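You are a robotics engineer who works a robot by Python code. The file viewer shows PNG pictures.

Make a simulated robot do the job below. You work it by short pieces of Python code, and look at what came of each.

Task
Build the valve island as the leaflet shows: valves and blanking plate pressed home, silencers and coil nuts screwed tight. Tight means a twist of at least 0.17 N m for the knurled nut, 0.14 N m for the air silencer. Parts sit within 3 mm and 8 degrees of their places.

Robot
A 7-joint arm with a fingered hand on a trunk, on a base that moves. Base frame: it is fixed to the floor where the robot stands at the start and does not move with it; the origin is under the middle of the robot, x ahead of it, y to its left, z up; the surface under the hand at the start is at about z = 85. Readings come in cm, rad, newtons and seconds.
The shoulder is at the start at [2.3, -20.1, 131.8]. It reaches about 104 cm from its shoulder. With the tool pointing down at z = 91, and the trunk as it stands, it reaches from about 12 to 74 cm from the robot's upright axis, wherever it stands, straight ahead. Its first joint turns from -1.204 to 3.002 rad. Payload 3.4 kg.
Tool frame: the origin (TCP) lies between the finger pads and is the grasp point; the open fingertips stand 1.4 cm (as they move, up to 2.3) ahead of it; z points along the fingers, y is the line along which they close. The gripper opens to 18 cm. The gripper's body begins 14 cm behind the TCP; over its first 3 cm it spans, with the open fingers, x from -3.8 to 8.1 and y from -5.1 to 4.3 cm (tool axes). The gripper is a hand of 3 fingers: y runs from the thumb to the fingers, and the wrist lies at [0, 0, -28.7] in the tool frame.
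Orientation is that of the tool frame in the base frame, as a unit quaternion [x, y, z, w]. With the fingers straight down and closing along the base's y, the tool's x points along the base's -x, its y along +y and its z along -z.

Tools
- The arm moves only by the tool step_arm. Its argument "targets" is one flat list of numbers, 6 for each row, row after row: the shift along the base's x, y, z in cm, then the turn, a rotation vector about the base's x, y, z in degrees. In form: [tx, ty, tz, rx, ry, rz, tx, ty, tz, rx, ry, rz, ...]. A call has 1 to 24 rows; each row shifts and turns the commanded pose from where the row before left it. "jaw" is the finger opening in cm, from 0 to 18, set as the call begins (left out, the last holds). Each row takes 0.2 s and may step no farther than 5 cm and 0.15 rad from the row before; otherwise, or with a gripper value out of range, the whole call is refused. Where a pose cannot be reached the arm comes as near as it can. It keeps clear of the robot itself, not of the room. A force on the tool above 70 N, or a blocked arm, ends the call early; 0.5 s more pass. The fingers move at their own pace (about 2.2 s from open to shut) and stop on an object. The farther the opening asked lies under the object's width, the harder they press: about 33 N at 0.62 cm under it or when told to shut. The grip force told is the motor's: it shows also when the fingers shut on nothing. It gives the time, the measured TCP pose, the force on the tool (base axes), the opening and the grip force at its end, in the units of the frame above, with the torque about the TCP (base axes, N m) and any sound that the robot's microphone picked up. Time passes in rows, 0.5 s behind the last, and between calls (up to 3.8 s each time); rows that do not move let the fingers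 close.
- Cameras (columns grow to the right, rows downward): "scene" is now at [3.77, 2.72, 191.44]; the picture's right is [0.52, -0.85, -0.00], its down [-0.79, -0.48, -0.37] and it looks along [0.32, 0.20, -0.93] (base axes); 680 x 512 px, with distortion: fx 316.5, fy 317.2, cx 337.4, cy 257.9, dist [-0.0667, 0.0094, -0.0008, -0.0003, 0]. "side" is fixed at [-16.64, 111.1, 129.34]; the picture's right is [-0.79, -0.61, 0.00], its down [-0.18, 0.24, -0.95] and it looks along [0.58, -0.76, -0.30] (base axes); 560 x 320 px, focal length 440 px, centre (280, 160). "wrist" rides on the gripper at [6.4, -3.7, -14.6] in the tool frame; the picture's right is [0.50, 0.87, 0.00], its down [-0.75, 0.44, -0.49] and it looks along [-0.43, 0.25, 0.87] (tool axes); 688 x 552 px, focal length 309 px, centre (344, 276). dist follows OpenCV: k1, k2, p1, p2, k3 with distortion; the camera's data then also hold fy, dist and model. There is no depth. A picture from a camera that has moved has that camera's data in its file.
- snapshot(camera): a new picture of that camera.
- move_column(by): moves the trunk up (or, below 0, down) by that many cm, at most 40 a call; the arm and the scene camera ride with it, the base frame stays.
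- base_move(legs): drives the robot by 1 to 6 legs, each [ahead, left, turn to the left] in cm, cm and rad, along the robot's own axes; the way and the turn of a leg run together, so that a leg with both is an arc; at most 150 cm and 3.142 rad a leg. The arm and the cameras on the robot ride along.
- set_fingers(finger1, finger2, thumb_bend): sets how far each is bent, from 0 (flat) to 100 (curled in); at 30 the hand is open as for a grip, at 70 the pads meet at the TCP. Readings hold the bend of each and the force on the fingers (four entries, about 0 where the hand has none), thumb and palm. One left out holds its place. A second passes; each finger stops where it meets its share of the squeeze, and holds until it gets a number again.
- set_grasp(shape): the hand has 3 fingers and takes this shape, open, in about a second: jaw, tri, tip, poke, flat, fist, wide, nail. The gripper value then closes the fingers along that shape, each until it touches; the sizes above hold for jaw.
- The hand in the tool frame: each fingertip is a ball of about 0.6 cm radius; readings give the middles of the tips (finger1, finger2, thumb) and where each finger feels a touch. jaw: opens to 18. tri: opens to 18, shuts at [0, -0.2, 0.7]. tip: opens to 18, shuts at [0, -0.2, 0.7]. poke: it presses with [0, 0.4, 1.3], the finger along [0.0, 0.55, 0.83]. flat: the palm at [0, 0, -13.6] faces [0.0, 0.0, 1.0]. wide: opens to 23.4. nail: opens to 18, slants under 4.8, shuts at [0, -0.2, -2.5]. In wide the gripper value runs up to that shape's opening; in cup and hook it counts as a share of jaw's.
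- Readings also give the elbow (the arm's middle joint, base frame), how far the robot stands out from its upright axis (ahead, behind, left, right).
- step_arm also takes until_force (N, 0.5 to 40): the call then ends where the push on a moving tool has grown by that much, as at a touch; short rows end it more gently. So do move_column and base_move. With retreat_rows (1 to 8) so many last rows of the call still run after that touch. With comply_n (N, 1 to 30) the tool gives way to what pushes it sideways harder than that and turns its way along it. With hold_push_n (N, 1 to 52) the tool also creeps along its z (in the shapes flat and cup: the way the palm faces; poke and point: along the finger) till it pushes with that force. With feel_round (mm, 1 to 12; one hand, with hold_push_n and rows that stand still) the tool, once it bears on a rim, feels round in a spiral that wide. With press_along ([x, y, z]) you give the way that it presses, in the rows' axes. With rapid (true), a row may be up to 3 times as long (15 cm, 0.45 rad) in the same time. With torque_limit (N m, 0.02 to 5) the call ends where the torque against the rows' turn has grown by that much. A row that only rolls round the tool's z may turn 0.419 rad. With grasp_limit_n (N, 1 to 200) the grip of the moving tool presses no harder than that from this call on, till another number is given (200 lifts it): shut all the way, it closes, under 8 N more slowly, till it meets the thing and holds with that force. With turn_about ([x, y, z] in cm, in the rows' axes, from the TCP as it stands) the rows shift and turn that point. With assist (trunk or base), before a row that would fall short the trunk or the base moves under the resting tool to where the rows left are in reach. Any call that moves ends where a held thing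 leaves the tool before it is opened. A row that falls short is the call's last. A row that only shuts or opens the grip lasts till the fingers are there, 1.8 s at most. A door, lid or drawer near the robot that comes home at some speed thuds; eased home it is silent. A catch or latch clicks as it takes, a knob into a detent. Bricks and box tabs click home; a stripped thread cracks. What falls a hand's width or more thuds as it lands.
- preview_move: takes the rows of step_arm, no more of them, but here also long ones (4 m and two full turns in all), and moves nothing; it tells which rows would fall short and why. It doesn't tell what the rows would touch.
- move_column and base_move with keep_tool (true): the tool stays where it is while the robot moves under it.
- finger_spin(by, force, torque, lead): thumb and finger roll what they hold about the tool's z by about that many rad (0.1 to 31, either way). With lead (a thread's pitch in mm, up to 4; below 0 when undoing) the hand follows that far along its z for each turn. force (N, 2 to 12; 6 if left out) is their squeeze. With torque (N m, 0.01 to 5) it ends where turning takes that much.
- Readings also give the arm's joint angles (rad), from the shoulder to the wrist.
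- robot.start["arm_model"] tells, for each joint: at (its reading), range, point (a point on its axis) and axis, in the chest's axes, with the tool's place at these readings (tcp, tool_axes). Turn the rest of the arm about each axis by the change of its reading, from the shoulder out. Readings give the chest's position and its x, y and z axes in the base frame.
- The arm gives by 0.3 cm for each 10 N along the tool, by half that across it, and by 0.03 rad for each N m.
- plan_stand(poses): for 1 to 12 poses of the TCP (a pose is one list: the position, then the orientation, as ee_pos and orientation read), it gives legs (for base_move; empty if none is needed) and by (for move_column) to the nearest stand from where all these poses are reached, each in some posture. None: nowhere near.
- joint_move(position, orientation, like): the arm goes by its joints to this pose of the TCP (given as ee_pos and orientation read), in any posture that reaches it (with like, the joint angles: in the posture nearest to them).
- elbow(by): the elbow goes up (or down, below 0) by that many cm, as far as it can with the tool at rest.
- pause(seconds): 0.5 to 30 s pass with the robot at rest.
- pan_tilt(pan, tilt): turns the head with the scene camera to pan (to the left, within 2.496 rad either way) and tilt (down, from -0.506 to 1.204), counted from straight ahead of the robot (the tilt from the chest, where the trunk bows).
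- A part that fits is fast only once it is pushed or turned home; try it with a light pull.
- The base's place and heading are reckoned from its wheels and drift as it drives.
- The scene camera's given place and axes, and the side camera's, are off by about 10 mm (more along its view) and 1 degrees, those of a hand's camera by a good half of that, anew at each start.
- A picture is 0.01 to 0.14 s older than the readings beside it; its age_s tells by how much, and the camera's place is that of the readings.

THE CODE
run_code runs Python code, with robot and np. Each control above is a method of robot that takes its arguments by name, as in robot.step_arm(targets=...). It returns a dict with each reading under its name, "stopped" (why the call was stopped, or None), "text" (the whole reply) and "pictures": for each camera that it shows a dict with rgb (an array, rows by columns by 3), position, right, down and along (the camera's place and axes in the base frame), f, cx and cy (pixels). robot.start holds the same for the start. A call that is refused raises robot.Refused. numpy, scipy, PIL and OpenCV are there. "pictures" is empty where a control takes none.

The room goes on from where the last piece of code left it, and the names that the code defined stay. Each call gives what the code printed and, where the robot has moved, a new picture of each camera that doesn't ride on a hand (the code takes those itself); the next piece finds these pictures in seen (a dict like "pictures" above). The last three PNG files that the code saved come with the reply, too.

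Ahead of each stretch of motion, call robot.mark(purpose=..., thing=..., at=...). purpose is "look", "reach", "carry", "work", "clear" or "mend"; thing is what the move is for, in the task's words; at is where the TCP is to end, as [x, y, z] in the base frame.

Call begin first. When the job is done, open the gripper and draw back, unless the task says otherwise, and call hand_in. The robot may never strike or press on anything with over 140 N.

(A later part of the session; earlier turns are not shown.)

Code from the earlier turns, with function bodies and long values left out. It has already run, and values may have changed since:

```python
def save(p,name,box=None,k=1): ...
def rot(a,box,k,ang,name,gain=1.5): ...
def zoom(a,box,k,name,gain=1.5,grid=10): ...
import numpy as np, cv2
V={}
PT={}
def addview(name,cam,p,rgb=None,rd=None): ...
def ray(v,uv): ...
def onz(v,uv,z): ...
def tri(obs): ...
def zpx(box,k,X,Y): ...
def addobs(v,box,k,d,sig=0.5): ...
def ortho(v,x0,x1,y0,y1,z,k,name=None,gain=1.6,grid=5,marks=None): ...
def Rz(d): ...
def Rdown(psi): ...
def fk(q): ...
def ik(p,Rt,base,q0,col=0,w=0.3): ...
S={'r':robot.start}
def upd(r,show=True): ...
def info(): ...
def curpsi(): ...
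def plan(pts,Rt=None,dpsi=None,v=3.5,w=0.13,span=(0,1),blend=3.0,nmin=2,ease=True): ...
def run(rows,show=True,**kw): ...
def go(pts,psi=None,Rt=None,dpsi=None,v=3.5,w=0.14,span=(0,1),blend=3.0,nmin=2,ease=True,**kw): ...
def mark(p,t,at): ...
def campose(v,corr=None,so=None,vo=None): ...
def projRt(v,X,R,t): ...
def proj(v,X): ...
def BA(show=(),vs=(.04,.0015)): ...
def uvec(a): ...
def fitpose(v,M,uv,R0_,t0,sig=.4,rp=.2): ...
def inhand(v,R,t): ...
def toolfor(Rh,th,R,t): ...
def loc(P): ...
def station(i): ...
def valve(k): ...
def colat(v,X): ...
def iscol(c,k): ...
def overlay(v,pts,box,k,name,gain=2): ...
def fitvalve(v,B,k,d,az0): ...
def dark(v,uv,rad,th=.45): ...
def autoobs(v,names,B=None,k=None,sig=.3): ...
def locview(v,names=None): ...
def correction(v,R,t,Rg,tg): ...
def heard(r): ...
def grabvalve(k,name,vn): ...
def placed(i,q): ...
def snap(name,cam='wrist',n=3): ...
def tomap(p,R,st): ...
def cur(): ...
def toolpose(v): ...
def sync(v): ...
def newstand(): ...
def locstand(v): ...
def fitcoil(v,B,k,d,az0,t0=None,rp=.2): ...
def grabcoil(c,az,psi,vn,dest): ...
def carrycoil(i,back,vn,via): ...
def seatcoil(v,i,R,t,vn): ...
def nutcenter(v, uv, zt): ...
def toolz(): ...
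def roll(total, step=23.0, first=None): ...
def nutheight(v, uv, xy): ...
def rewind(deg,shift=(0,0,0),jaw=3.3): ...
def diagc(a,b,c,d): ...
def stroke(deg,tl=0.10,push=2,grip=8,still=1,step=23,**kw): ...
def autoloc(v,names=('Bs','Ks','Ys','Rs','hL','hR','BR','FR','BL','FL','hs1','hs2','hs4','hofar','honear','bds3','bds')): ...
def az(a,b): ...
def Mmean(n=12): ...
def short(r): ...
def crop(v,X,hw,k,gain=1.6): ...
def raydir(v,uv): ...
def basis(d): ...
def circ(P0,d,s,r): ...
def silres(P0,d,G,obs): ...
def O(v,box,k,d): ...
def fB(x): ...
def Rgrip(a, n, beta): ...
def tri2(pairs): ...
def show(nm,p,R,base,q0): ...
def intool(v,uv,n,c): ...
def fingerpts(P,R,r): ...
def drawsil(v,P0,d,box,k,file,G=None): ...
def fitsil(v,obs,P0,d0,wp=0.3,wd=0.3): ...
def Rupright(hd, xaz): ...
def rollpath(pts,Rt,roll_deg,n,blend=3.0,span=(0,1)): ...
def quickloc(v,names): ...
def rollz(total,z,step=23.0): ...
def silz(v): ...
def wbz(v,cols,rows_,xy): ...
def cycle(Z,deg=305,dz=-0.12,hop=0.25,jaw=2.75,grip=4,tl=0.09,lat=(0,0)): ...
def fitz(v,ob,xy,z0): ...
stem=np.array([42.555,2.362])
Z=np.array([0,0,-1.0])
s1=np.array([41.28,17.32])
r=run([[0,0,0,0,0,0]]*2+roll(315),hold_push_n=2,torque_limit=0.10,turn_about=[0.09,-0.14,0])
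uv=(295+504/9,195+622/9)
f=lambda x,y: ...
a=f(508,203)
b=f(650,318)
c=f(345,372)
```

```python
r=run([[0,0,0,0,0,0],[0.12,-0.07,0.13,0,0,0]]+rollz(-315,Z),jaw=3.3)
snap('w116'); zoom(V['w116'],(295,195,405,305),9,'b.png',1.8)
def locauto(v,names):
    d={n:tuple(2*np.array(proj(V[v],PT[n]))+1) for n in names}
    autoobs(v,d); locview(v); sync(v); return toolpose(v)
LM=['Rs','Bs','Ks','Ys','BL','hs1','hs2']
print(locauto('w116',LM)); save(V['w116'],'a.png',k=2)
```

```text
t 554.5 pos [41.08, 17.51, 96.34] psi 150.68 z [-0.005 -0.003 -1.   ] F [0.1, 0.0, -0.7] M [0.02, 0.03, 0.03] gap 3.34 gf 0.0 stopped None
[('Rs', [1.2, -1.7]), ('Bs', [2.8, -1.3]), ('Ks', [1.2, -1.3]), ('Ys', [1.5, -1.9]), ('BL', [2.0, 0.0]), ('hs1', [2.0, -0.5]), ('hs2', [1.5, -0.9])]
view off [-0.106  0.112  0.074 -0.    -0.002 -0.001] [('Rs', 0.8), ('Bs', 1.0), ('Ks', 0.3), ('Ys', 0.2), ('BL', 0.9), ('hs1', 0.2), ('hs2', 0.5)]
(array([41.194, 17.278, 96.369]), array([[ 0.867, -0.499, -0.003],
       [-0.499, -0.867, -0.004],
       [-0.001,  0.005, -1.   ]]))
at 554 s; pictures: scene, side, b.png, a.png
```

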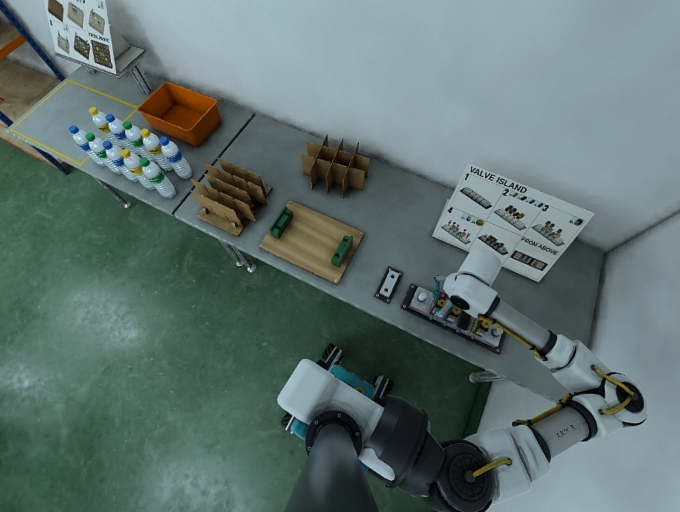

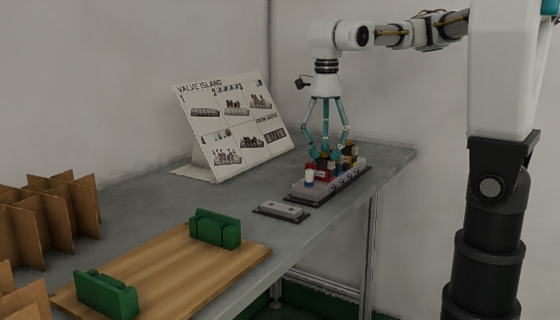

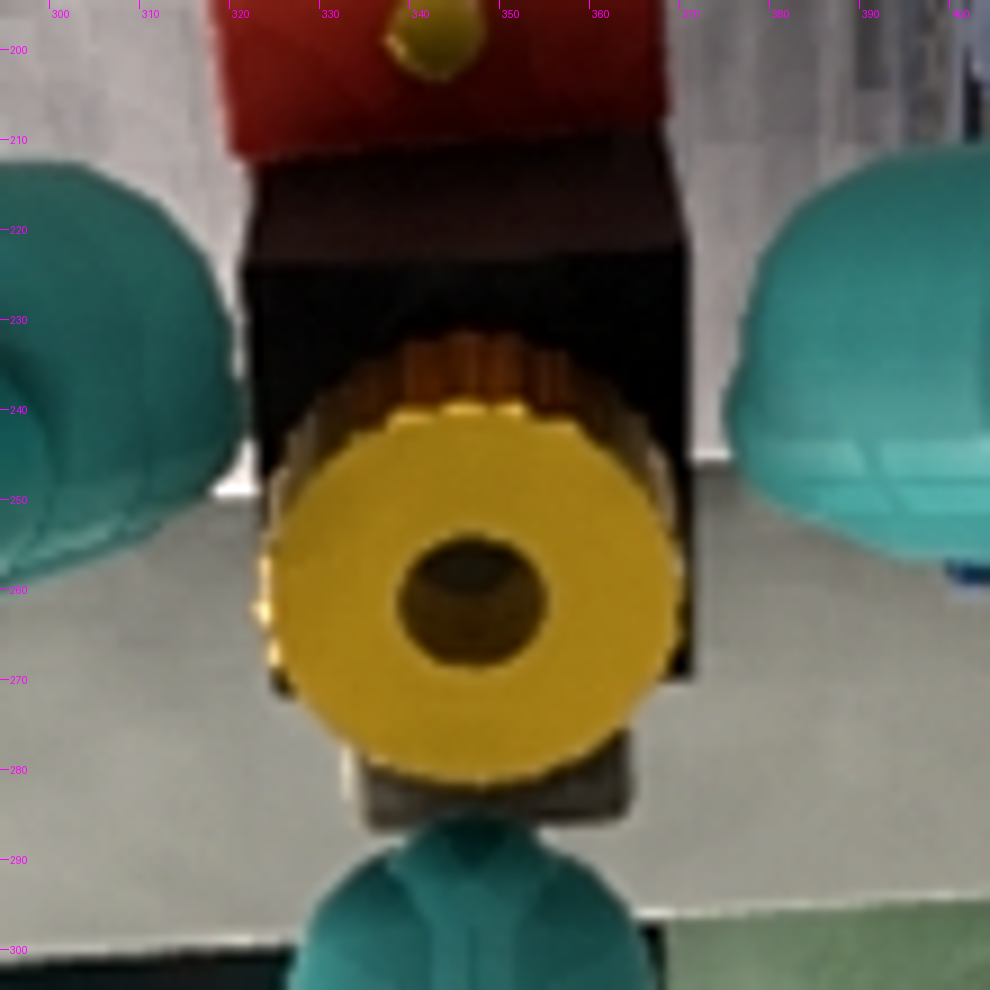

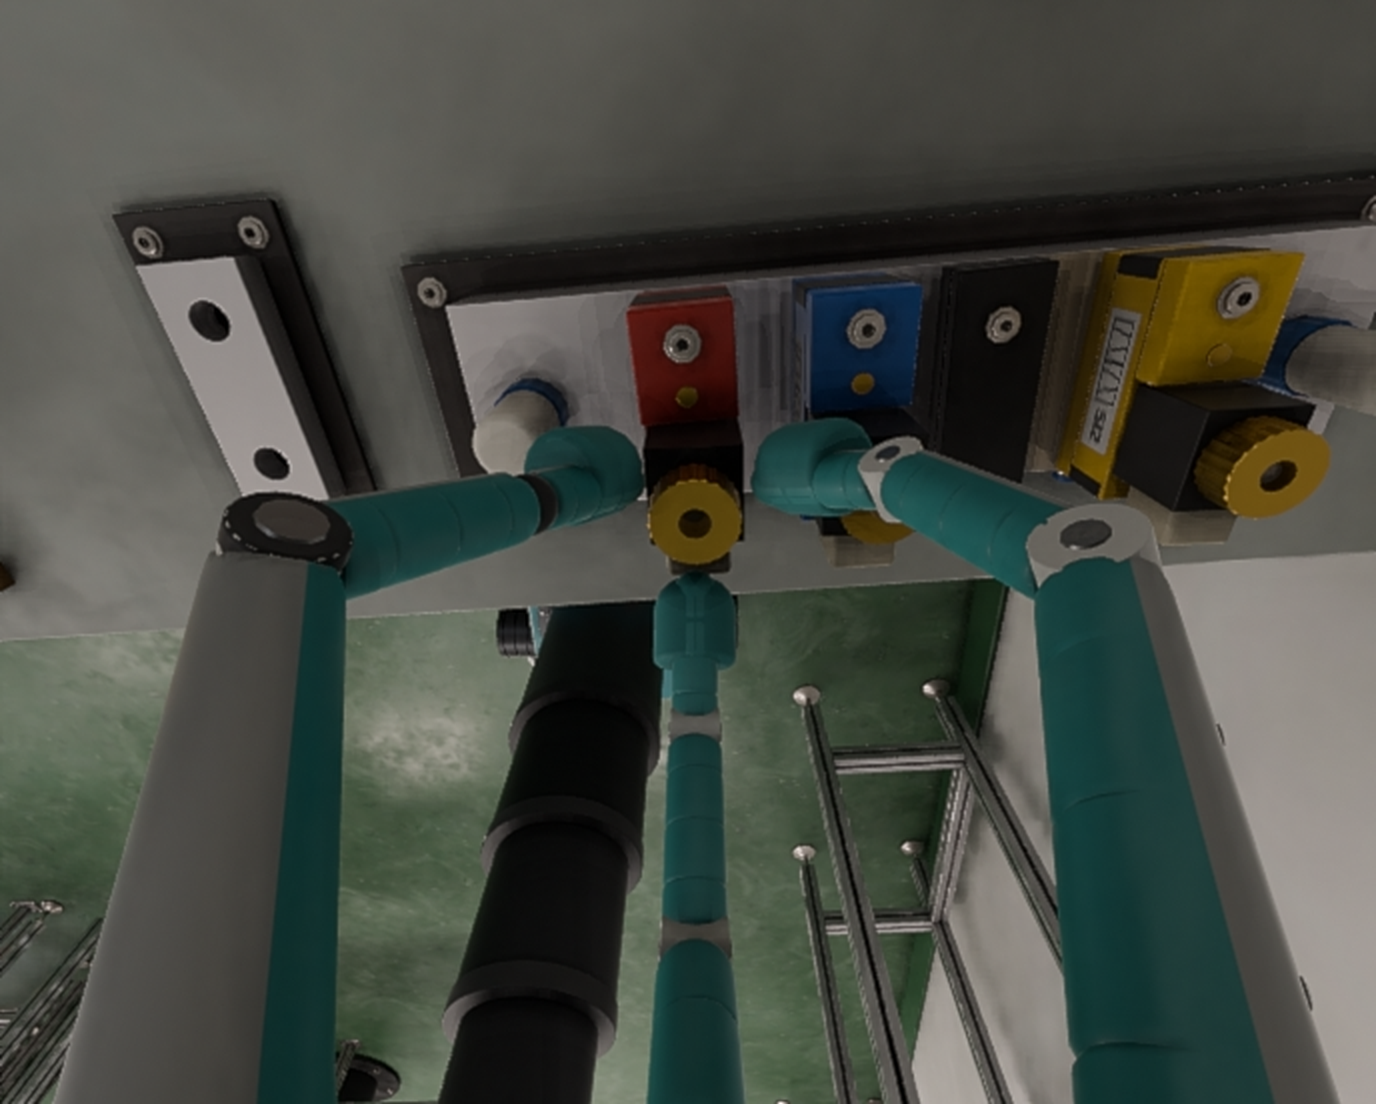

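```python
r=run([[0.06,0.02,-0.02,0,0,0]]+[[0,0,0,0,0,0]]*2+rollz(315,Z),jaw=0,grasp_limit_n=6,torque_limit=0.09); print(heard(r),r['finger forces'],r['fingertips'])
if not r['stopped']:
    r=run([[0,0,0,0,0,0]]*2+rollz(-315,Z),jaw=3.2)
    if not r['stopped']:
        r=run([[0,0,-0.05,0,0,0]]+[[0,0,0,0,0,0]]*2+rollz(315,Z),jaw=0,grasp_limit_n=6,torque_limit=0.09); print(heard(r),r['finger forces'],r['fingertips'])
        if not r['stopped']:
            r=run([[0,0,0,0,0,0]]*2+rollz(-315,Z),jaw=3.2)
snap('w117'); zoom(V['w117'],(295,195,405,305),9,'b.png',1.8)
print(locauto('w117',LM))
```

```text
t 559.1 pos [41.16, 17.62, 96.22] psi -164.49 z [ 0.  0. -1.] F [1.8, -1.4, -0.4] M [0.01, -0.05, 0.06] gap 2.21 gf 6.0 stopped None
[] [6.7, 4.8, 0.0, 0.0, 5.7, 0.0] [[1.57, 0.77, 0.79], [-1.37, 0.81, 0.76], [0.03, -1.75, 0.65]]
t 564.0 pos [41.08, 17.59, 96.34] psi 150.82 z [-0.008  0.    -1.   ] F [-0.4, 0.1, -0.5] M [0.0, 0.0, 0.02] gap 3.2 gf 0.0 stopped None
t 568.6 pos [41.21, 17.54, 96.45] psi -164.13 z [-0.003 -0.005 -1.   ] F [-0.3, -0.2, -0.1] M [-0.03, 0.0, -0.01] gap 2.2 gf 4.4 stopped None
[] [3.8, 4.3, 0.0, 0.1, 3.1, 0.0] [[1.5, 0.88, 0.65], [-1.31, 0.94, 0.68], [-0.02, -1.52, 0.7]]
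t 573.5 pos [41.17, 17.66, 96.29] psi 150.57 z [-0.002 -0.001 -1.   ] F [-1.0, -0.9, 0.0] M [-0.01, 0.02, 0.0] gap 3.18 gf 0.0 stopped None
[('Rs', [3.0, -1.9]), ('Bs', [4.8, -1.8]), ('Ks', [3.0, -1.2]), ('Ys', [3.5, -2.0]), ('BL', [3.5, -0.6]), ('hs1', [-2.8, 2.0]), ('hs2', [3.0, -1.6])]
view off [-0.125  0.204  0.052 -0.001 -0.003 -0.001] [('Rs', 0.6), ('Bs', 1.2), ('Ks', 0.3), ('Ys', 0.1), ('BL', 0.9), ('hs1', 6.2), ('hs2', 1.0)]
(array([41.332, 17.348, 96.268]), array([[ 0.866, -0.5  , -0.001],
       [-0.5  , -0.866, -0.003],
       [ 0.001,  0.003, -1.   ]]))
at 573 s; pictures: scene, side, b.png
```

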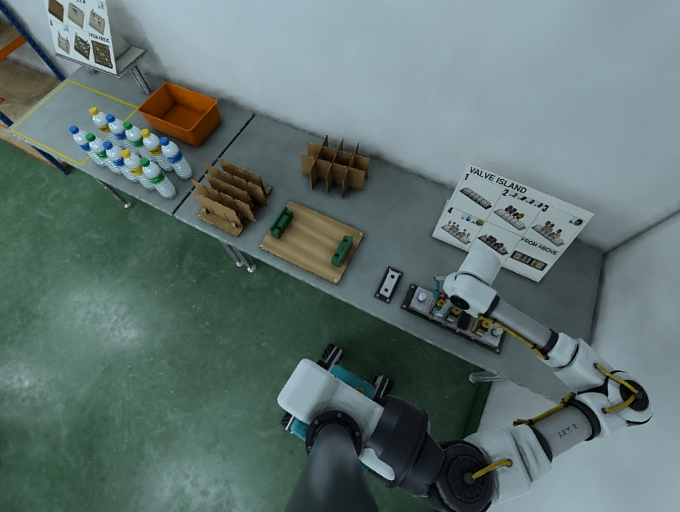

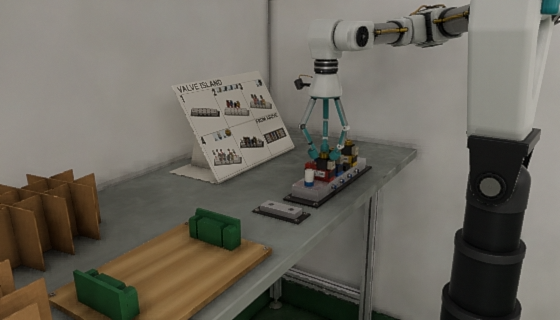

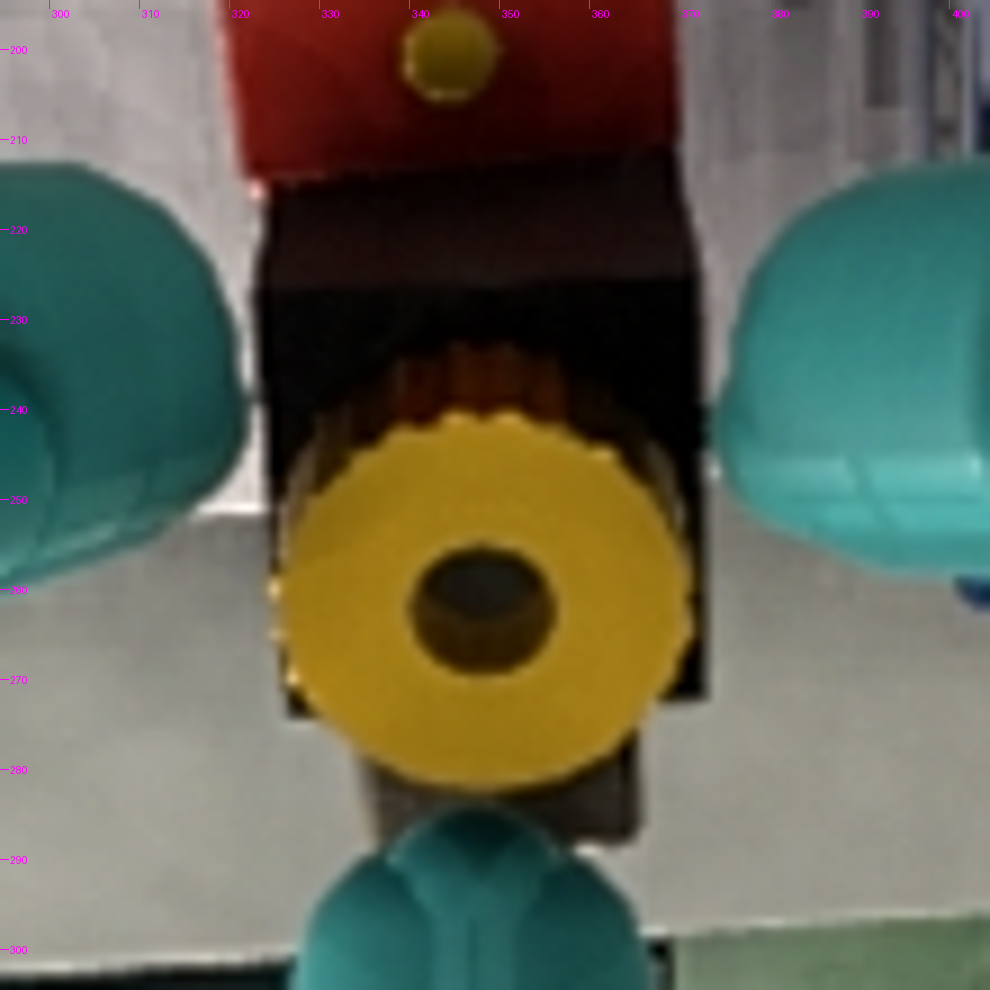

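```python
f=lambda x,y:onz(V['w117'],(295+x/9-0.5,195+y/9-0.5),94.38)
a=f(255,295); b=f(703,275); c=f(708,698); d_=f(288,718); print(az(b,a)-90,az(c,b),az(d_,a),az(c,d_)-90, nutheight('w117',(295+483/9-0.5,195+610/9-0.5),s1))
r=run([[-0.02,0,-0.06,0,0,0]]+[[0,0,0,0,0,0]]*2+rollz(315,Z),jaw=0,grasp_limit_n=6,torque_limit=0.09); print(heard(r),r['finger forces'],r['fingertips'])
if not r['stopped']:
    r=run([[0,0,0,0,0,0]]*2+rollz(-315,Z),jaw=3.2)
snap('w118'); zoom(V['w118'],(295,195,405,305),9,'b.png',1.8)
print(locauto('w118',['Rs','Bs','Ks','Ys','BL','hs2']))
```

```text
3.016948820720941 3.4410252803503636 2.558157229893393 3.514813671755192 (array([41.279, 17.354, 95.651]), np.float64(0.033778764637166406))
t 578.3 pos [41.17, 17.64, 96.24] psi -164.48 z [-0.003  0.004 -1.   ] F [2.6, 0.0, 0.0] M [0.02, -0.07, 0.02] gap 2.12 gf 6.0 stopped None
[] [6.2, 6.0, 0.0, 0.1, 4.9, 0.0] [[1.38, 0.92, 0.84], [-1.31, 0.77, 0.65], [-0.02, -1.55, 0.57]]
t 583.2 pos [41.19, 17.59, 96.22] psi 150.56 z [-0.008  0.    -1.   ] F [-0.9, 0.0, -0.3] M [-0.02, 0.0, 0.02] gap 3.05 gf 0.0 stopped None
[('Rs', [1.4, 0.5]), ('Bs', [3.7, 0.5]), ('Ks', [2.1, 0.2]), ('Ys', [3.1, -0.4]), ('BL', [1.6, 1.7]), ('hs2', [0.3, 1.0])]
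view off [-0.029  0.144 -0.08  -0.002 -0.002 -0.002] [('Rs', 0.7), ('Bs', 1.2), ('Ks', 0.2), ('Ys', 0.3), ('BL', 1.0), ('hs2', 0.3)]
(array([41.223, 17.3  , 96.233]), array([[ 0.867, -0.499, -0.005],
       [-0.499, -0.867, -0.001],
       [-0.003,  0.004, -1.   ]]))
at 583 s; pictures: scene, side, b.png
```

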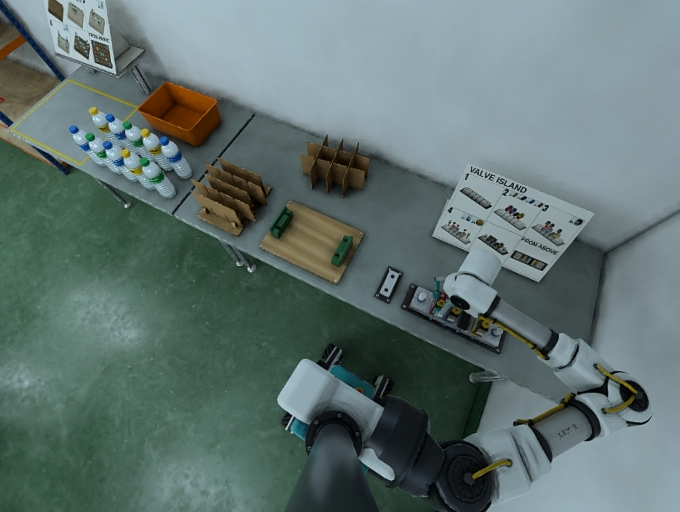

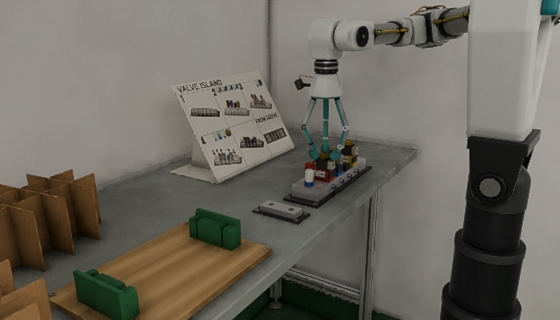

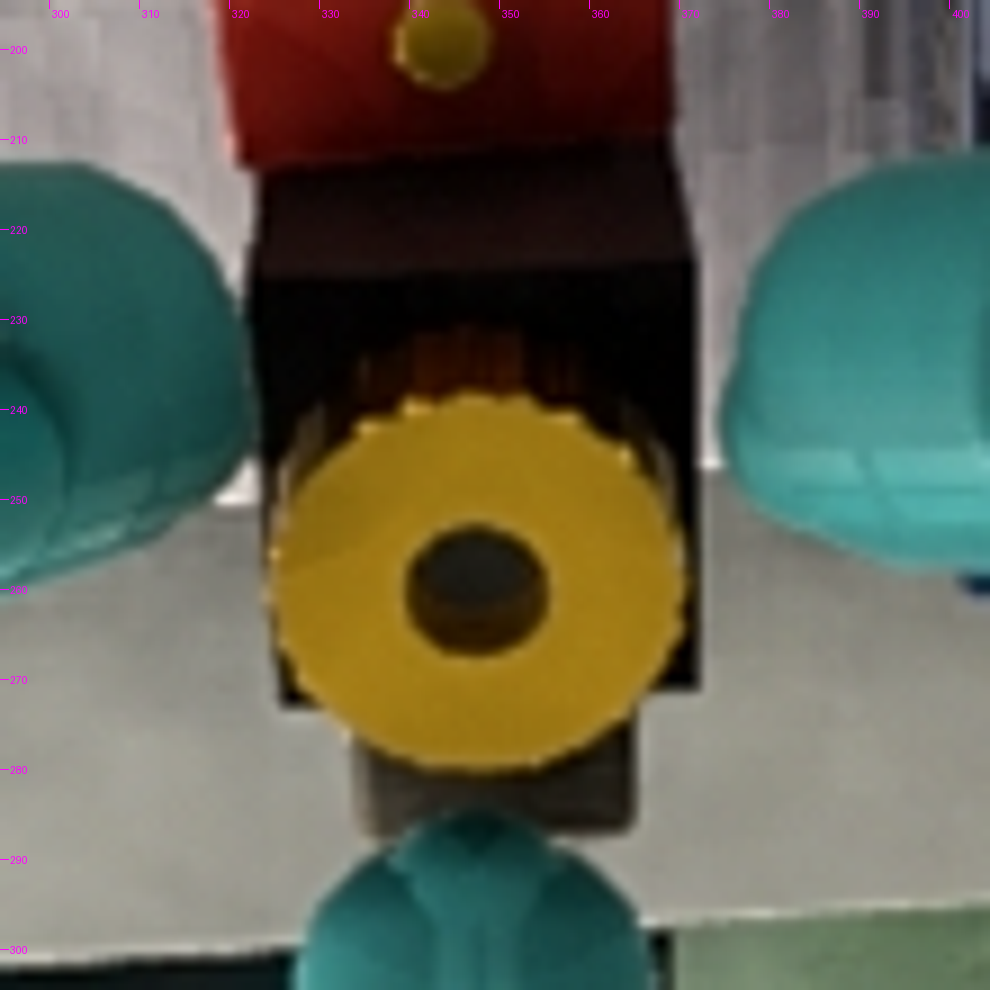

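```python
angs=[12]+[23]*6+[19]+[15]*9+[11]
print(sum(angs))
rows=[[0.03,0.01,-0.08,0,0,0]]+[[0,0,0,0,0,0]]*2+[[0,0,0,0,0,-a] for a in angs]
r=run(rows,jaw=0,grasp_limit_n=7,torque_limit=0.10); print(heard(r),r['finger forces'],r['fingertips'],r['joint angles'])
snap('w119'); save(V['w119'],'a.png',k=2); zoom(V['w119'],(295,195,405,305),9,'b.png',1.8)
```

```text
315
t 588.1 pos [41.29, 17.59, 96.26] psi -98.44 z [-0.004 -0.001 -1.   ] F [0.2, -0.5, 0.2] M [-0.03, 0.0, 0.1] gap 1.96 gf 7.4 stopped stopped in row 17: the torque grew by the amount asked; the commanded pose is now the measured one
[] [6.3, 8.4, 0.0, 0.0, 7.2, 0.0] [[1.53, 0.83, 0.71], [-1.28, 0.94, 0.72], [-0.05, -1.48, 0.73]] [1.155, 0.78, -1.325, 2.288, 1.309, -1.726, 1.614]
at 588 s; pictures: scene, side, a.png, b.png
```

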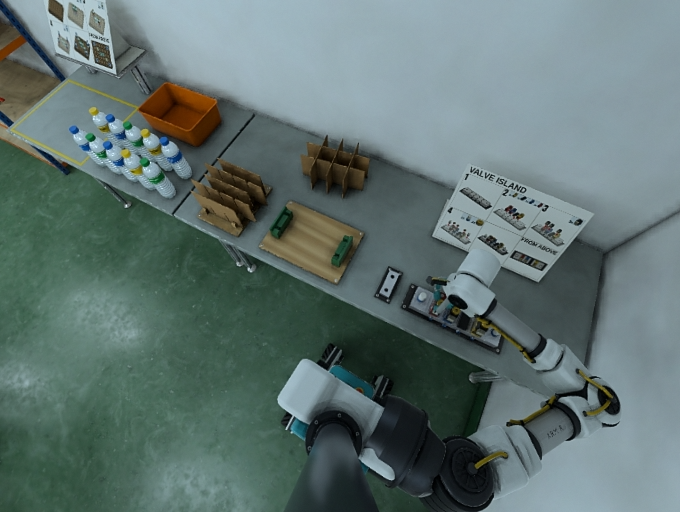

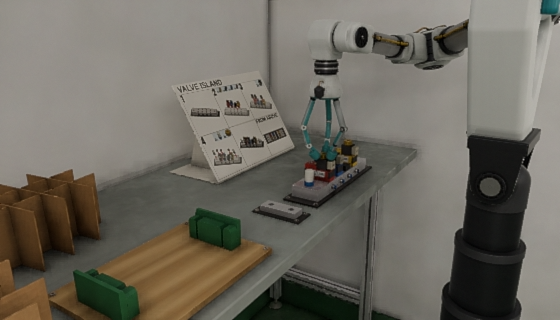

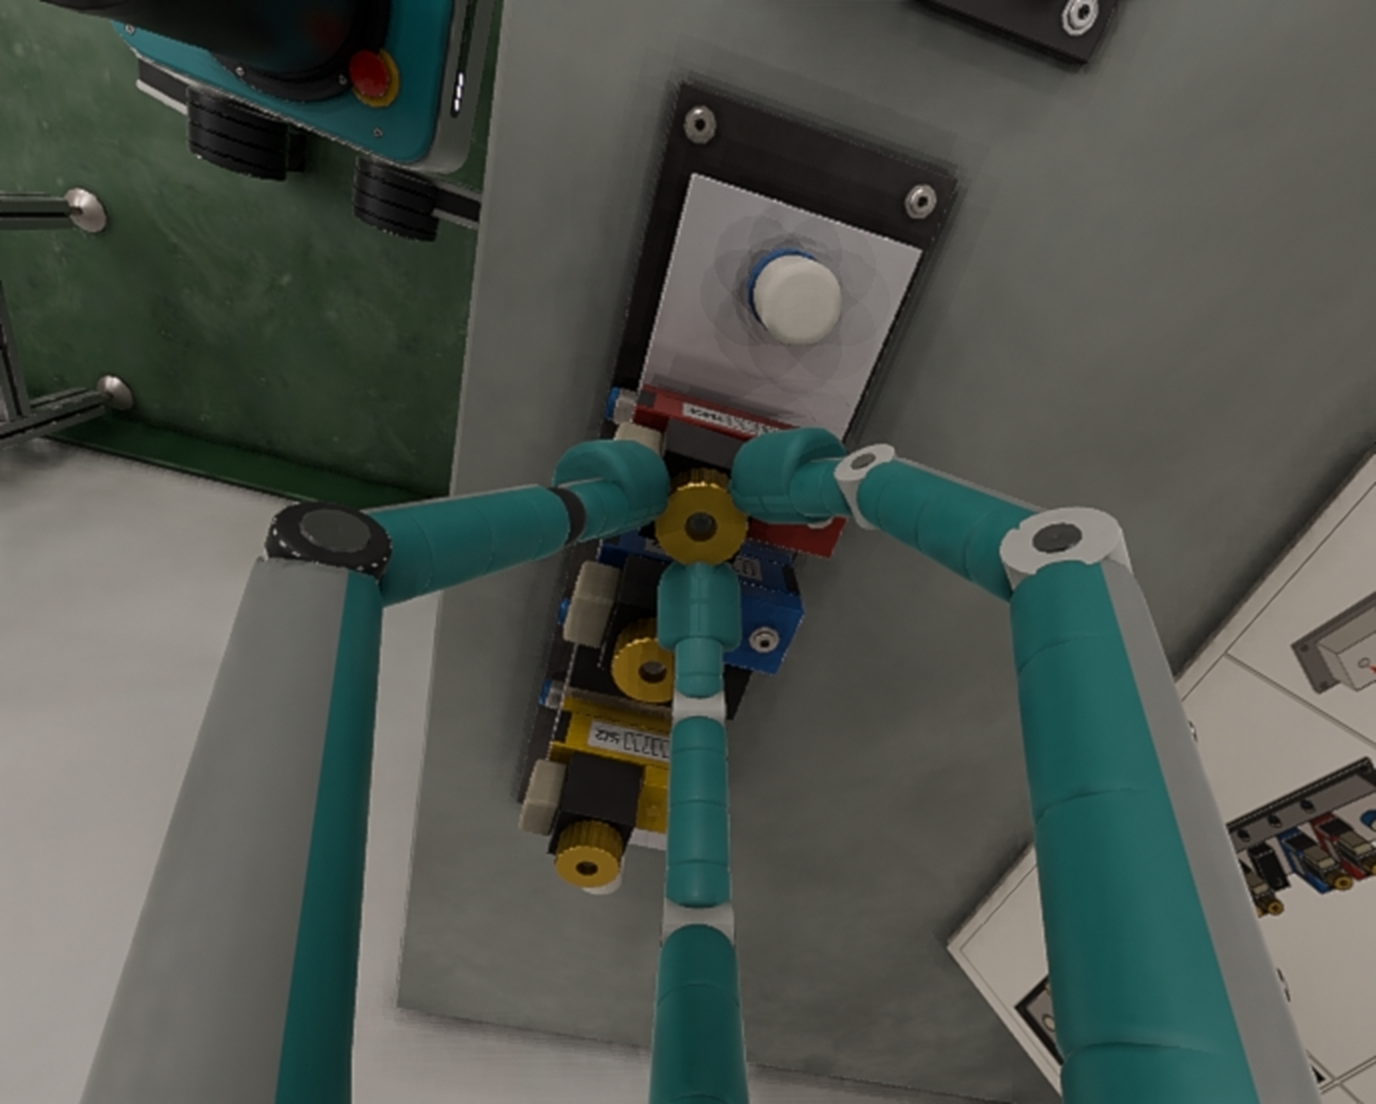

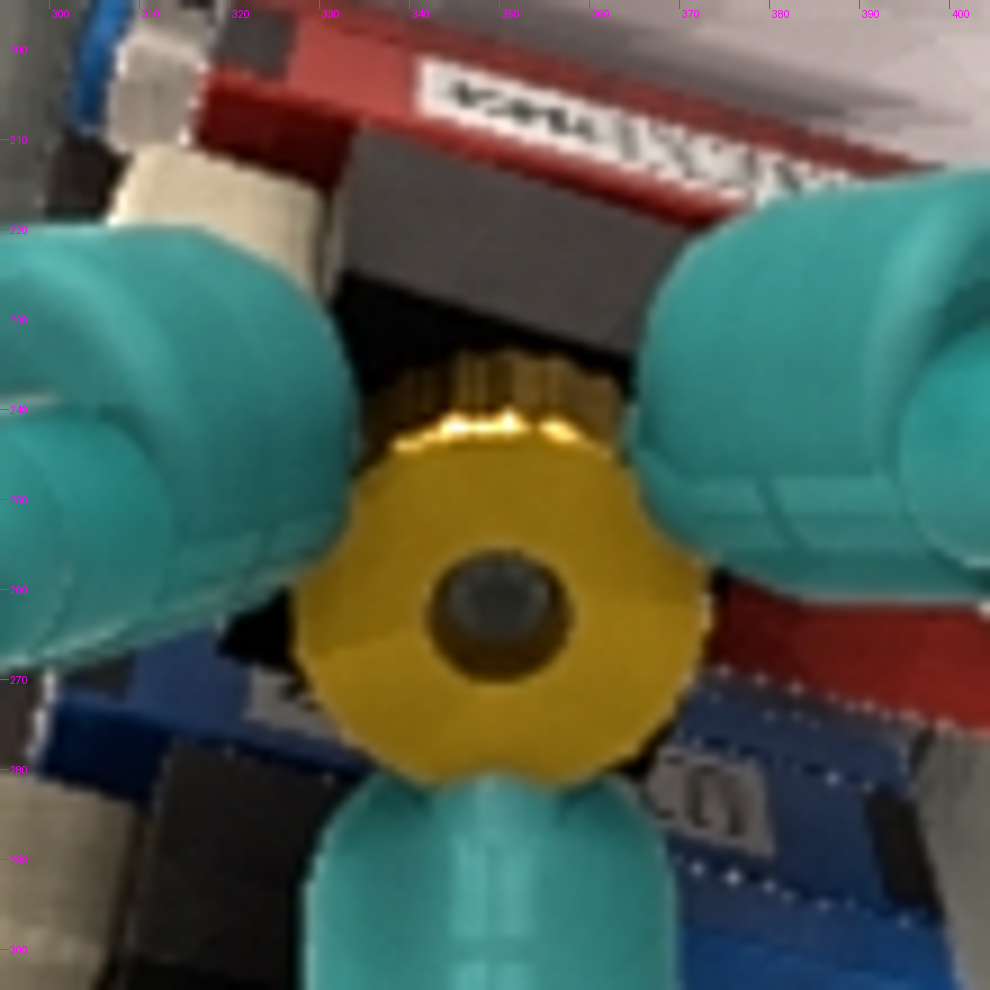

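```python
autoobs('w119',{'FL':(700,124),'BL':(920,201),'Bs':(764,639),'hs1':(1080,14)})
addobs('w119',(0,0,688,552),2,{'Bnut':(653,669),'Ynut':(587,867)},0.4)
locview('w119'); sync('w119'); print(toolpose('w119'))
f=lambda x,y:onz(V['w119'],(295+x/9-0.5,195+y/9-0.5),94.38)
a=f(340,268); b=f(635,361); c=f(220,650); print(a,b,c,az(a,b),az(c,a)-90)
print(nutheight('w119',(295+500/9-0.5,195+617/9-0.5),s1))
```

```text
hs1 not found
[('FL', [0.0, 0.4]), ('BL', [1.2, 0.4]), ('Bs', [0.4, 2.4])]
view off [-0.077  0.148  0.006  0.003 -0.001 -0.003] [('FL', 0.3), ('BL', 0.6), ('Bs', 0.8), ('Bnut', 0.4), ('Ynut', 0.2)]
(array([41.167, 17.448, 96.084]), array([[ 0.159,  0.987, -0.002],
       [ 0.987, -0.159,  0.002],
       [ 0.002, -0.003, -1.   ]]))
[39.751 18.702 94.38 ] [41.619 18.796 94.38 ] [39.912 16.016 94.38 ] 2.8920542921947585 3.4156841587664672
(array([41.312, 17.333, 95.341]), np.float64(0.0342878851179261))
at 588 s; pictures: none, as the robot has not moved
```

```python
r=run([[0.02,-0.02,-0.1,0,0,0]]+[[0,0,0,0,0,0]]*2,jaw=0,grasp_limit_n=18); print(r['finger forces'],r['fingertips'])
M0=r['moment'][2]
snap('w120'); zoom(V['w120'],(295,195,405,305),9,'a.png',1.8)
```

```text
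t 588.9 pos [40.99, 17.52, 96.24] psi -98.19 z [-0.006 -0.002 -1.   ] F [1.5, 0.5, 0.3] M [0.0, -0.01, 0.12] gap 2.0 gf 17.7 stopped None
[17.0, 18.1, 0.1, 0.0, 17.5, 0.0] [[1.37, 0.7, 0.61], [-1.23, 0.82, 0.68], [-0.04, -1.35, 0.72]]
at 589 s; pictures: scene, side, a.png
```

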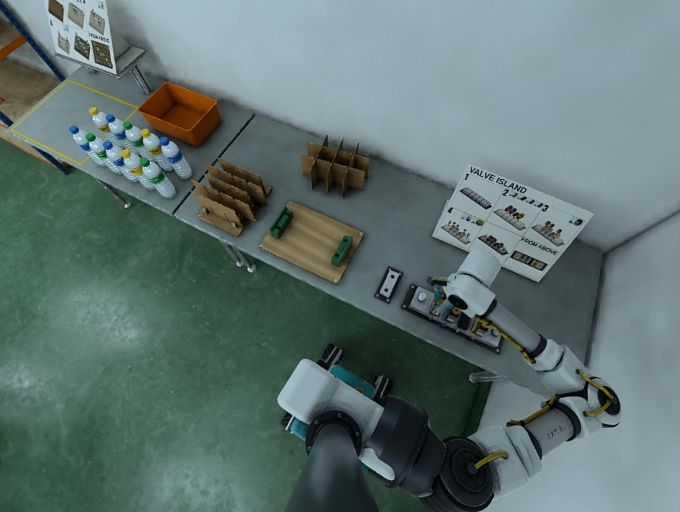

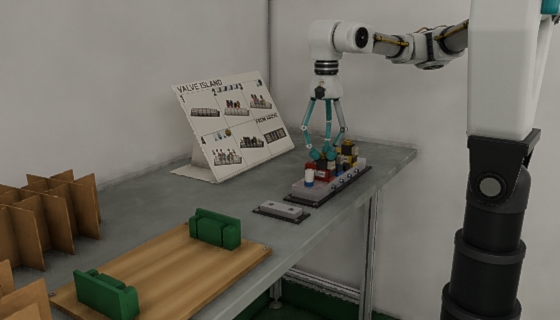

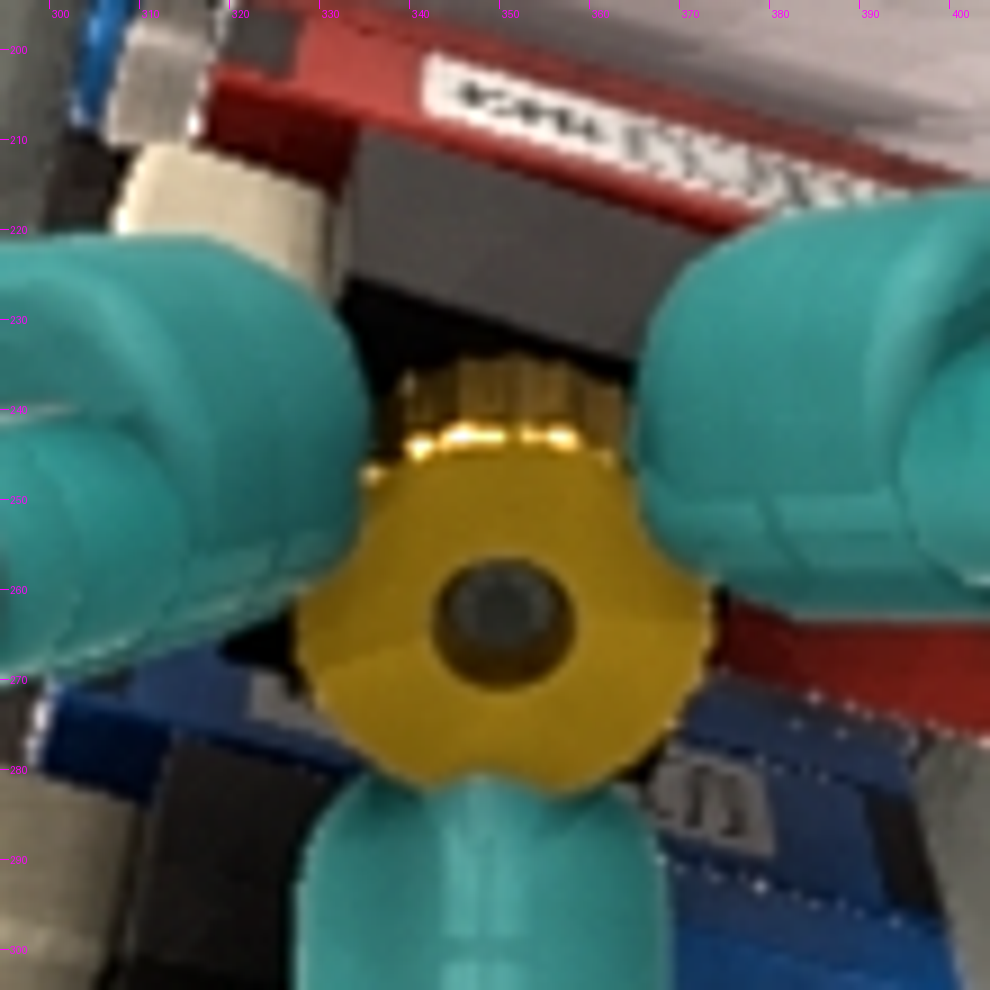

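```python
r=run([[0,0,0,0,0,-3]]*9,torque_limit=0.115); print(heard(r),r['finger forces'],r['fingertips'],r['joint angles'])
snap('w121'); zoom(V['w121'],(295,195,405,305),9,'b.png',1.8)
```

```text
t 592.3 pos [41.01, 17.53, 96.25] psi -124.72 z [-0.008 -0.002 -1.   ] F [-1.4, 0.8, -0.1] M [0.03, -0.02, 0.27] gap 1.97 gf 17.9 stopped stopped in row 9: the torque grew by the amount asked; the commanded pose is now the measured one
[] [17.5, 18.0, 0.0, 0.0, 18.9, 0.0] [[1.4, 0.81, 0.73], [-1.23, 0.82, 0.68], [-0.04, -1.35, 0.72]] [1.119, 0.771, -1.285, 2.285, 1.299, -1.754, 2.061]
at 592 s; pictures: scene, side, b.png
```

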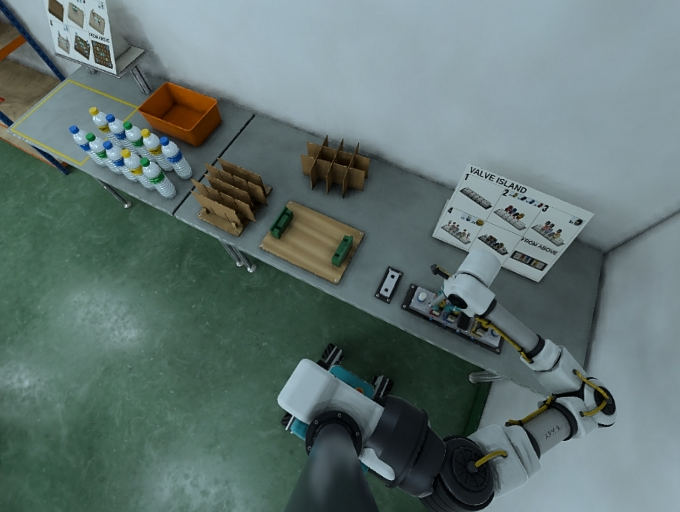

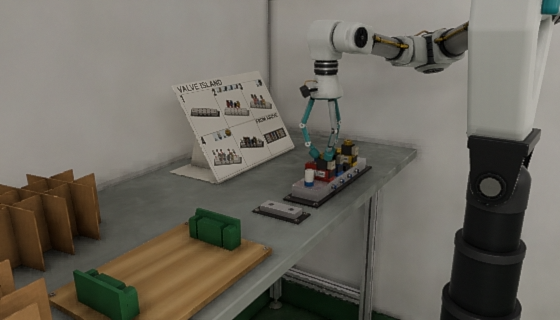

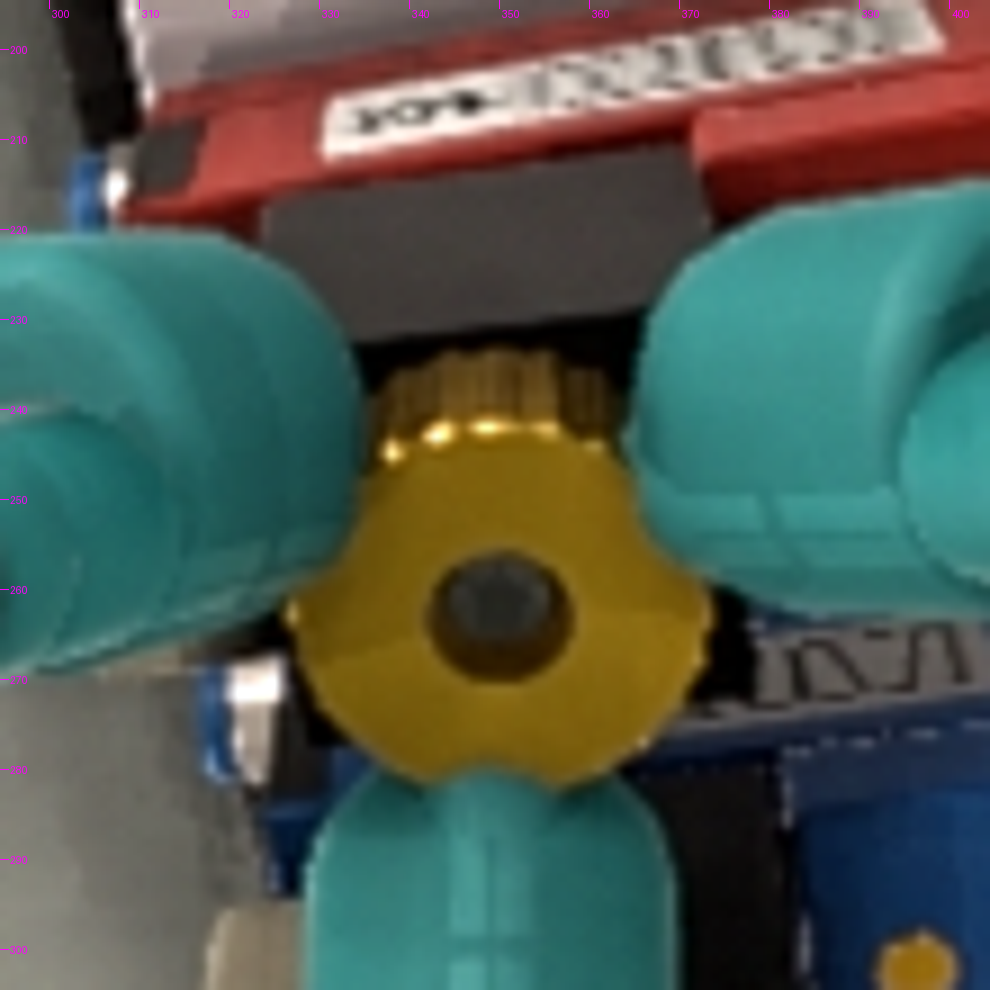

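```python
pc,R=cur(); print(pc)
pts=[[pc[0],pc[1],101.0],[37.0,18.5,111.0]]
rows=[[0,0,0,0,0,0]]*2+list(plan(pts,v=2.5))
t=robot.preview_move(targets=[float(x) for r_ in rows for x in r_])['text']; print(len(rows),t)
if t.startswith('every'):
    mark('clear','valve island',[37.0,18.5,111.0])
    r=run(rows,jaw=6,grasp_limit_n=200); print(heard(r),r['finger forces'],r['elbow'])
    snap('w122'); save(V['w122'],'a.png',k=2)
```

```text
[41.048 17.148 96.25 ]
11 every row is in reach
fingertips at the last pose, as now bent (base frame): [[38.6, 19.6, 110.2], [37.0, 17.4, 110.2], [36.0, 19.7, 110.2]]
t 596.2 pos [37.12, 18.93, 110.97] psi -125.23 z [-0.007 -0.004 -1.   ] F [0.0, -0.5, 1.0] M [0.01, 0.01, 0.01] gap 6.02 gf 0.0 stopped None
[] [0.0, 0.1, 0.0, 0.1, 0.0, 0.1] [29.94, -15.94, 132.52]
at 596 s; pictures: scene, side, a.png
```

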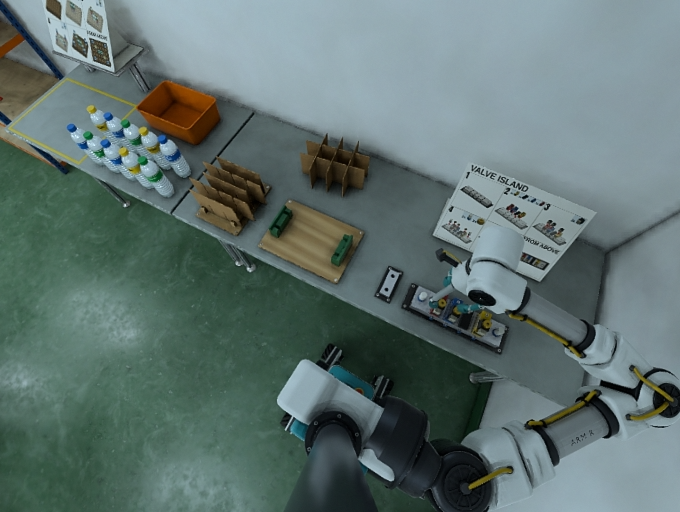

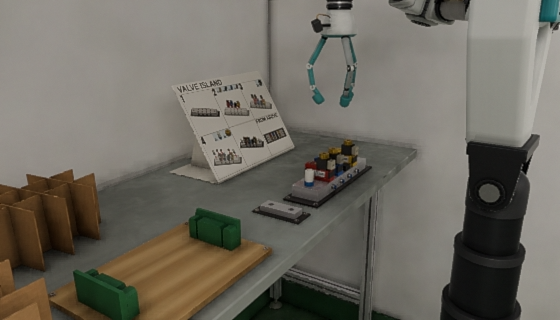

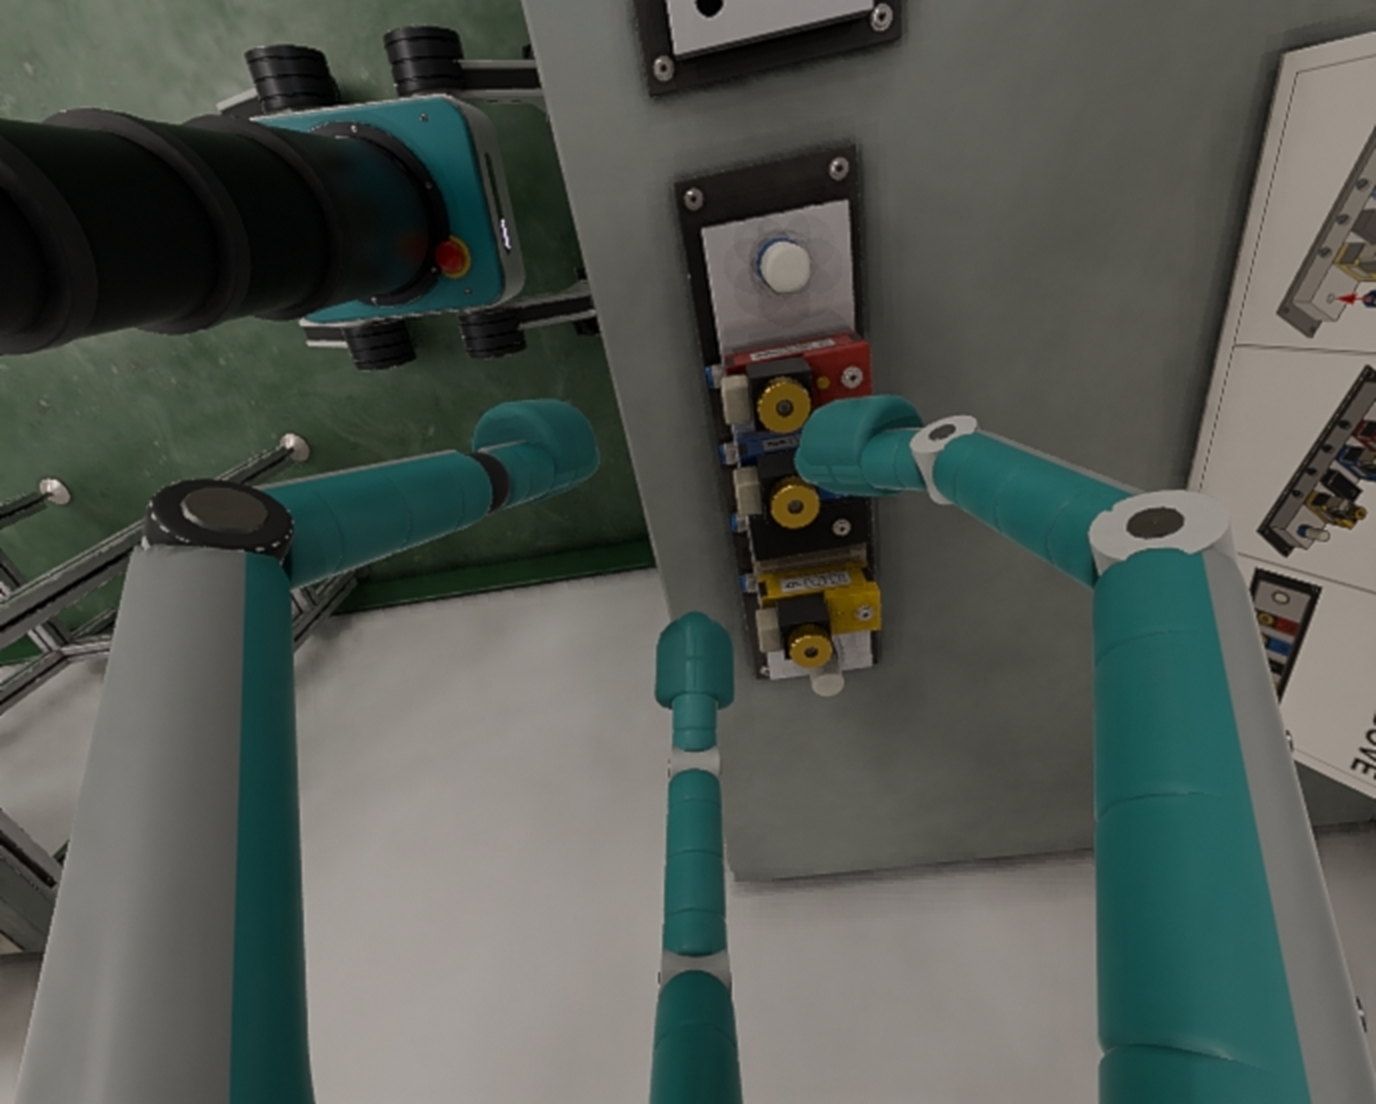

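```python
autoobs('w122',{'FL':(693,198),'BL':(839,167),'hs3':(663,68),'hs1':(881,16),'Rs':(852,377),'Ks':(841,527),'Ys':(864,613)})
locview('w122')
for nme,uv,xy in (('red nut',(785,407),s1),('blue nut',(795,505),(41.71,12.33)),('yellow nut',(810,651),stem),('silL',(786,267),(41.96,23.14)),('silR',(827,684),(44.23,-3.23))):
    print(nme,np.round(onz(V['w122'],(uv[0]/2-0.5,uv[1]/2-0.5),95.42 if 'nut' in nme else 92.3),2),xy)
zoom(V['w122'],(340,105,460,355),5,'a.png',1.8)
snap('s_end','side'); zoom(V['s_end'],(245,120,385,230),8,'b.png',1.6)
snap('c_end','scene'); zoom(V['c_end'],(360,150,620,370),4,'c.png',1.4)
```

```text
[('FL', [0.3, 0.6]), ('BL', [0.3, 0.8]), ('hs3', [0.3, 0.1]), ('hs1', [0.5, 0.4]), ('Rs', [0.6, 0.5]), ('Ks', [0.6, 1.1]), ('Ys', [0.9, 1.1])]
view off [-0.151  0.012 -0.003  0.003  0.002 -0.001] [('FL', 0.4), ('BL', 0.5), ('hs3', 0.9), ('hs1', 0.4), ('Rs', 0.3), ('Ks', 0.1), ('Ys', 0.1)]
red nut [41.33 17.34 95.42] [41.28 17.32]
blue nut [41.74 12.07 95.42] (41.71, 12.33)
yellow nut [42.51  2.33 95.42] [42.555  2.362]
silL [41.88 23.26 92.3 ] (41.96, 23.14)
silR [44.14 -3.12 92.3 ] (44.23, -3.23)
at 596 s; pictures: a.png, b.png, c.png
```

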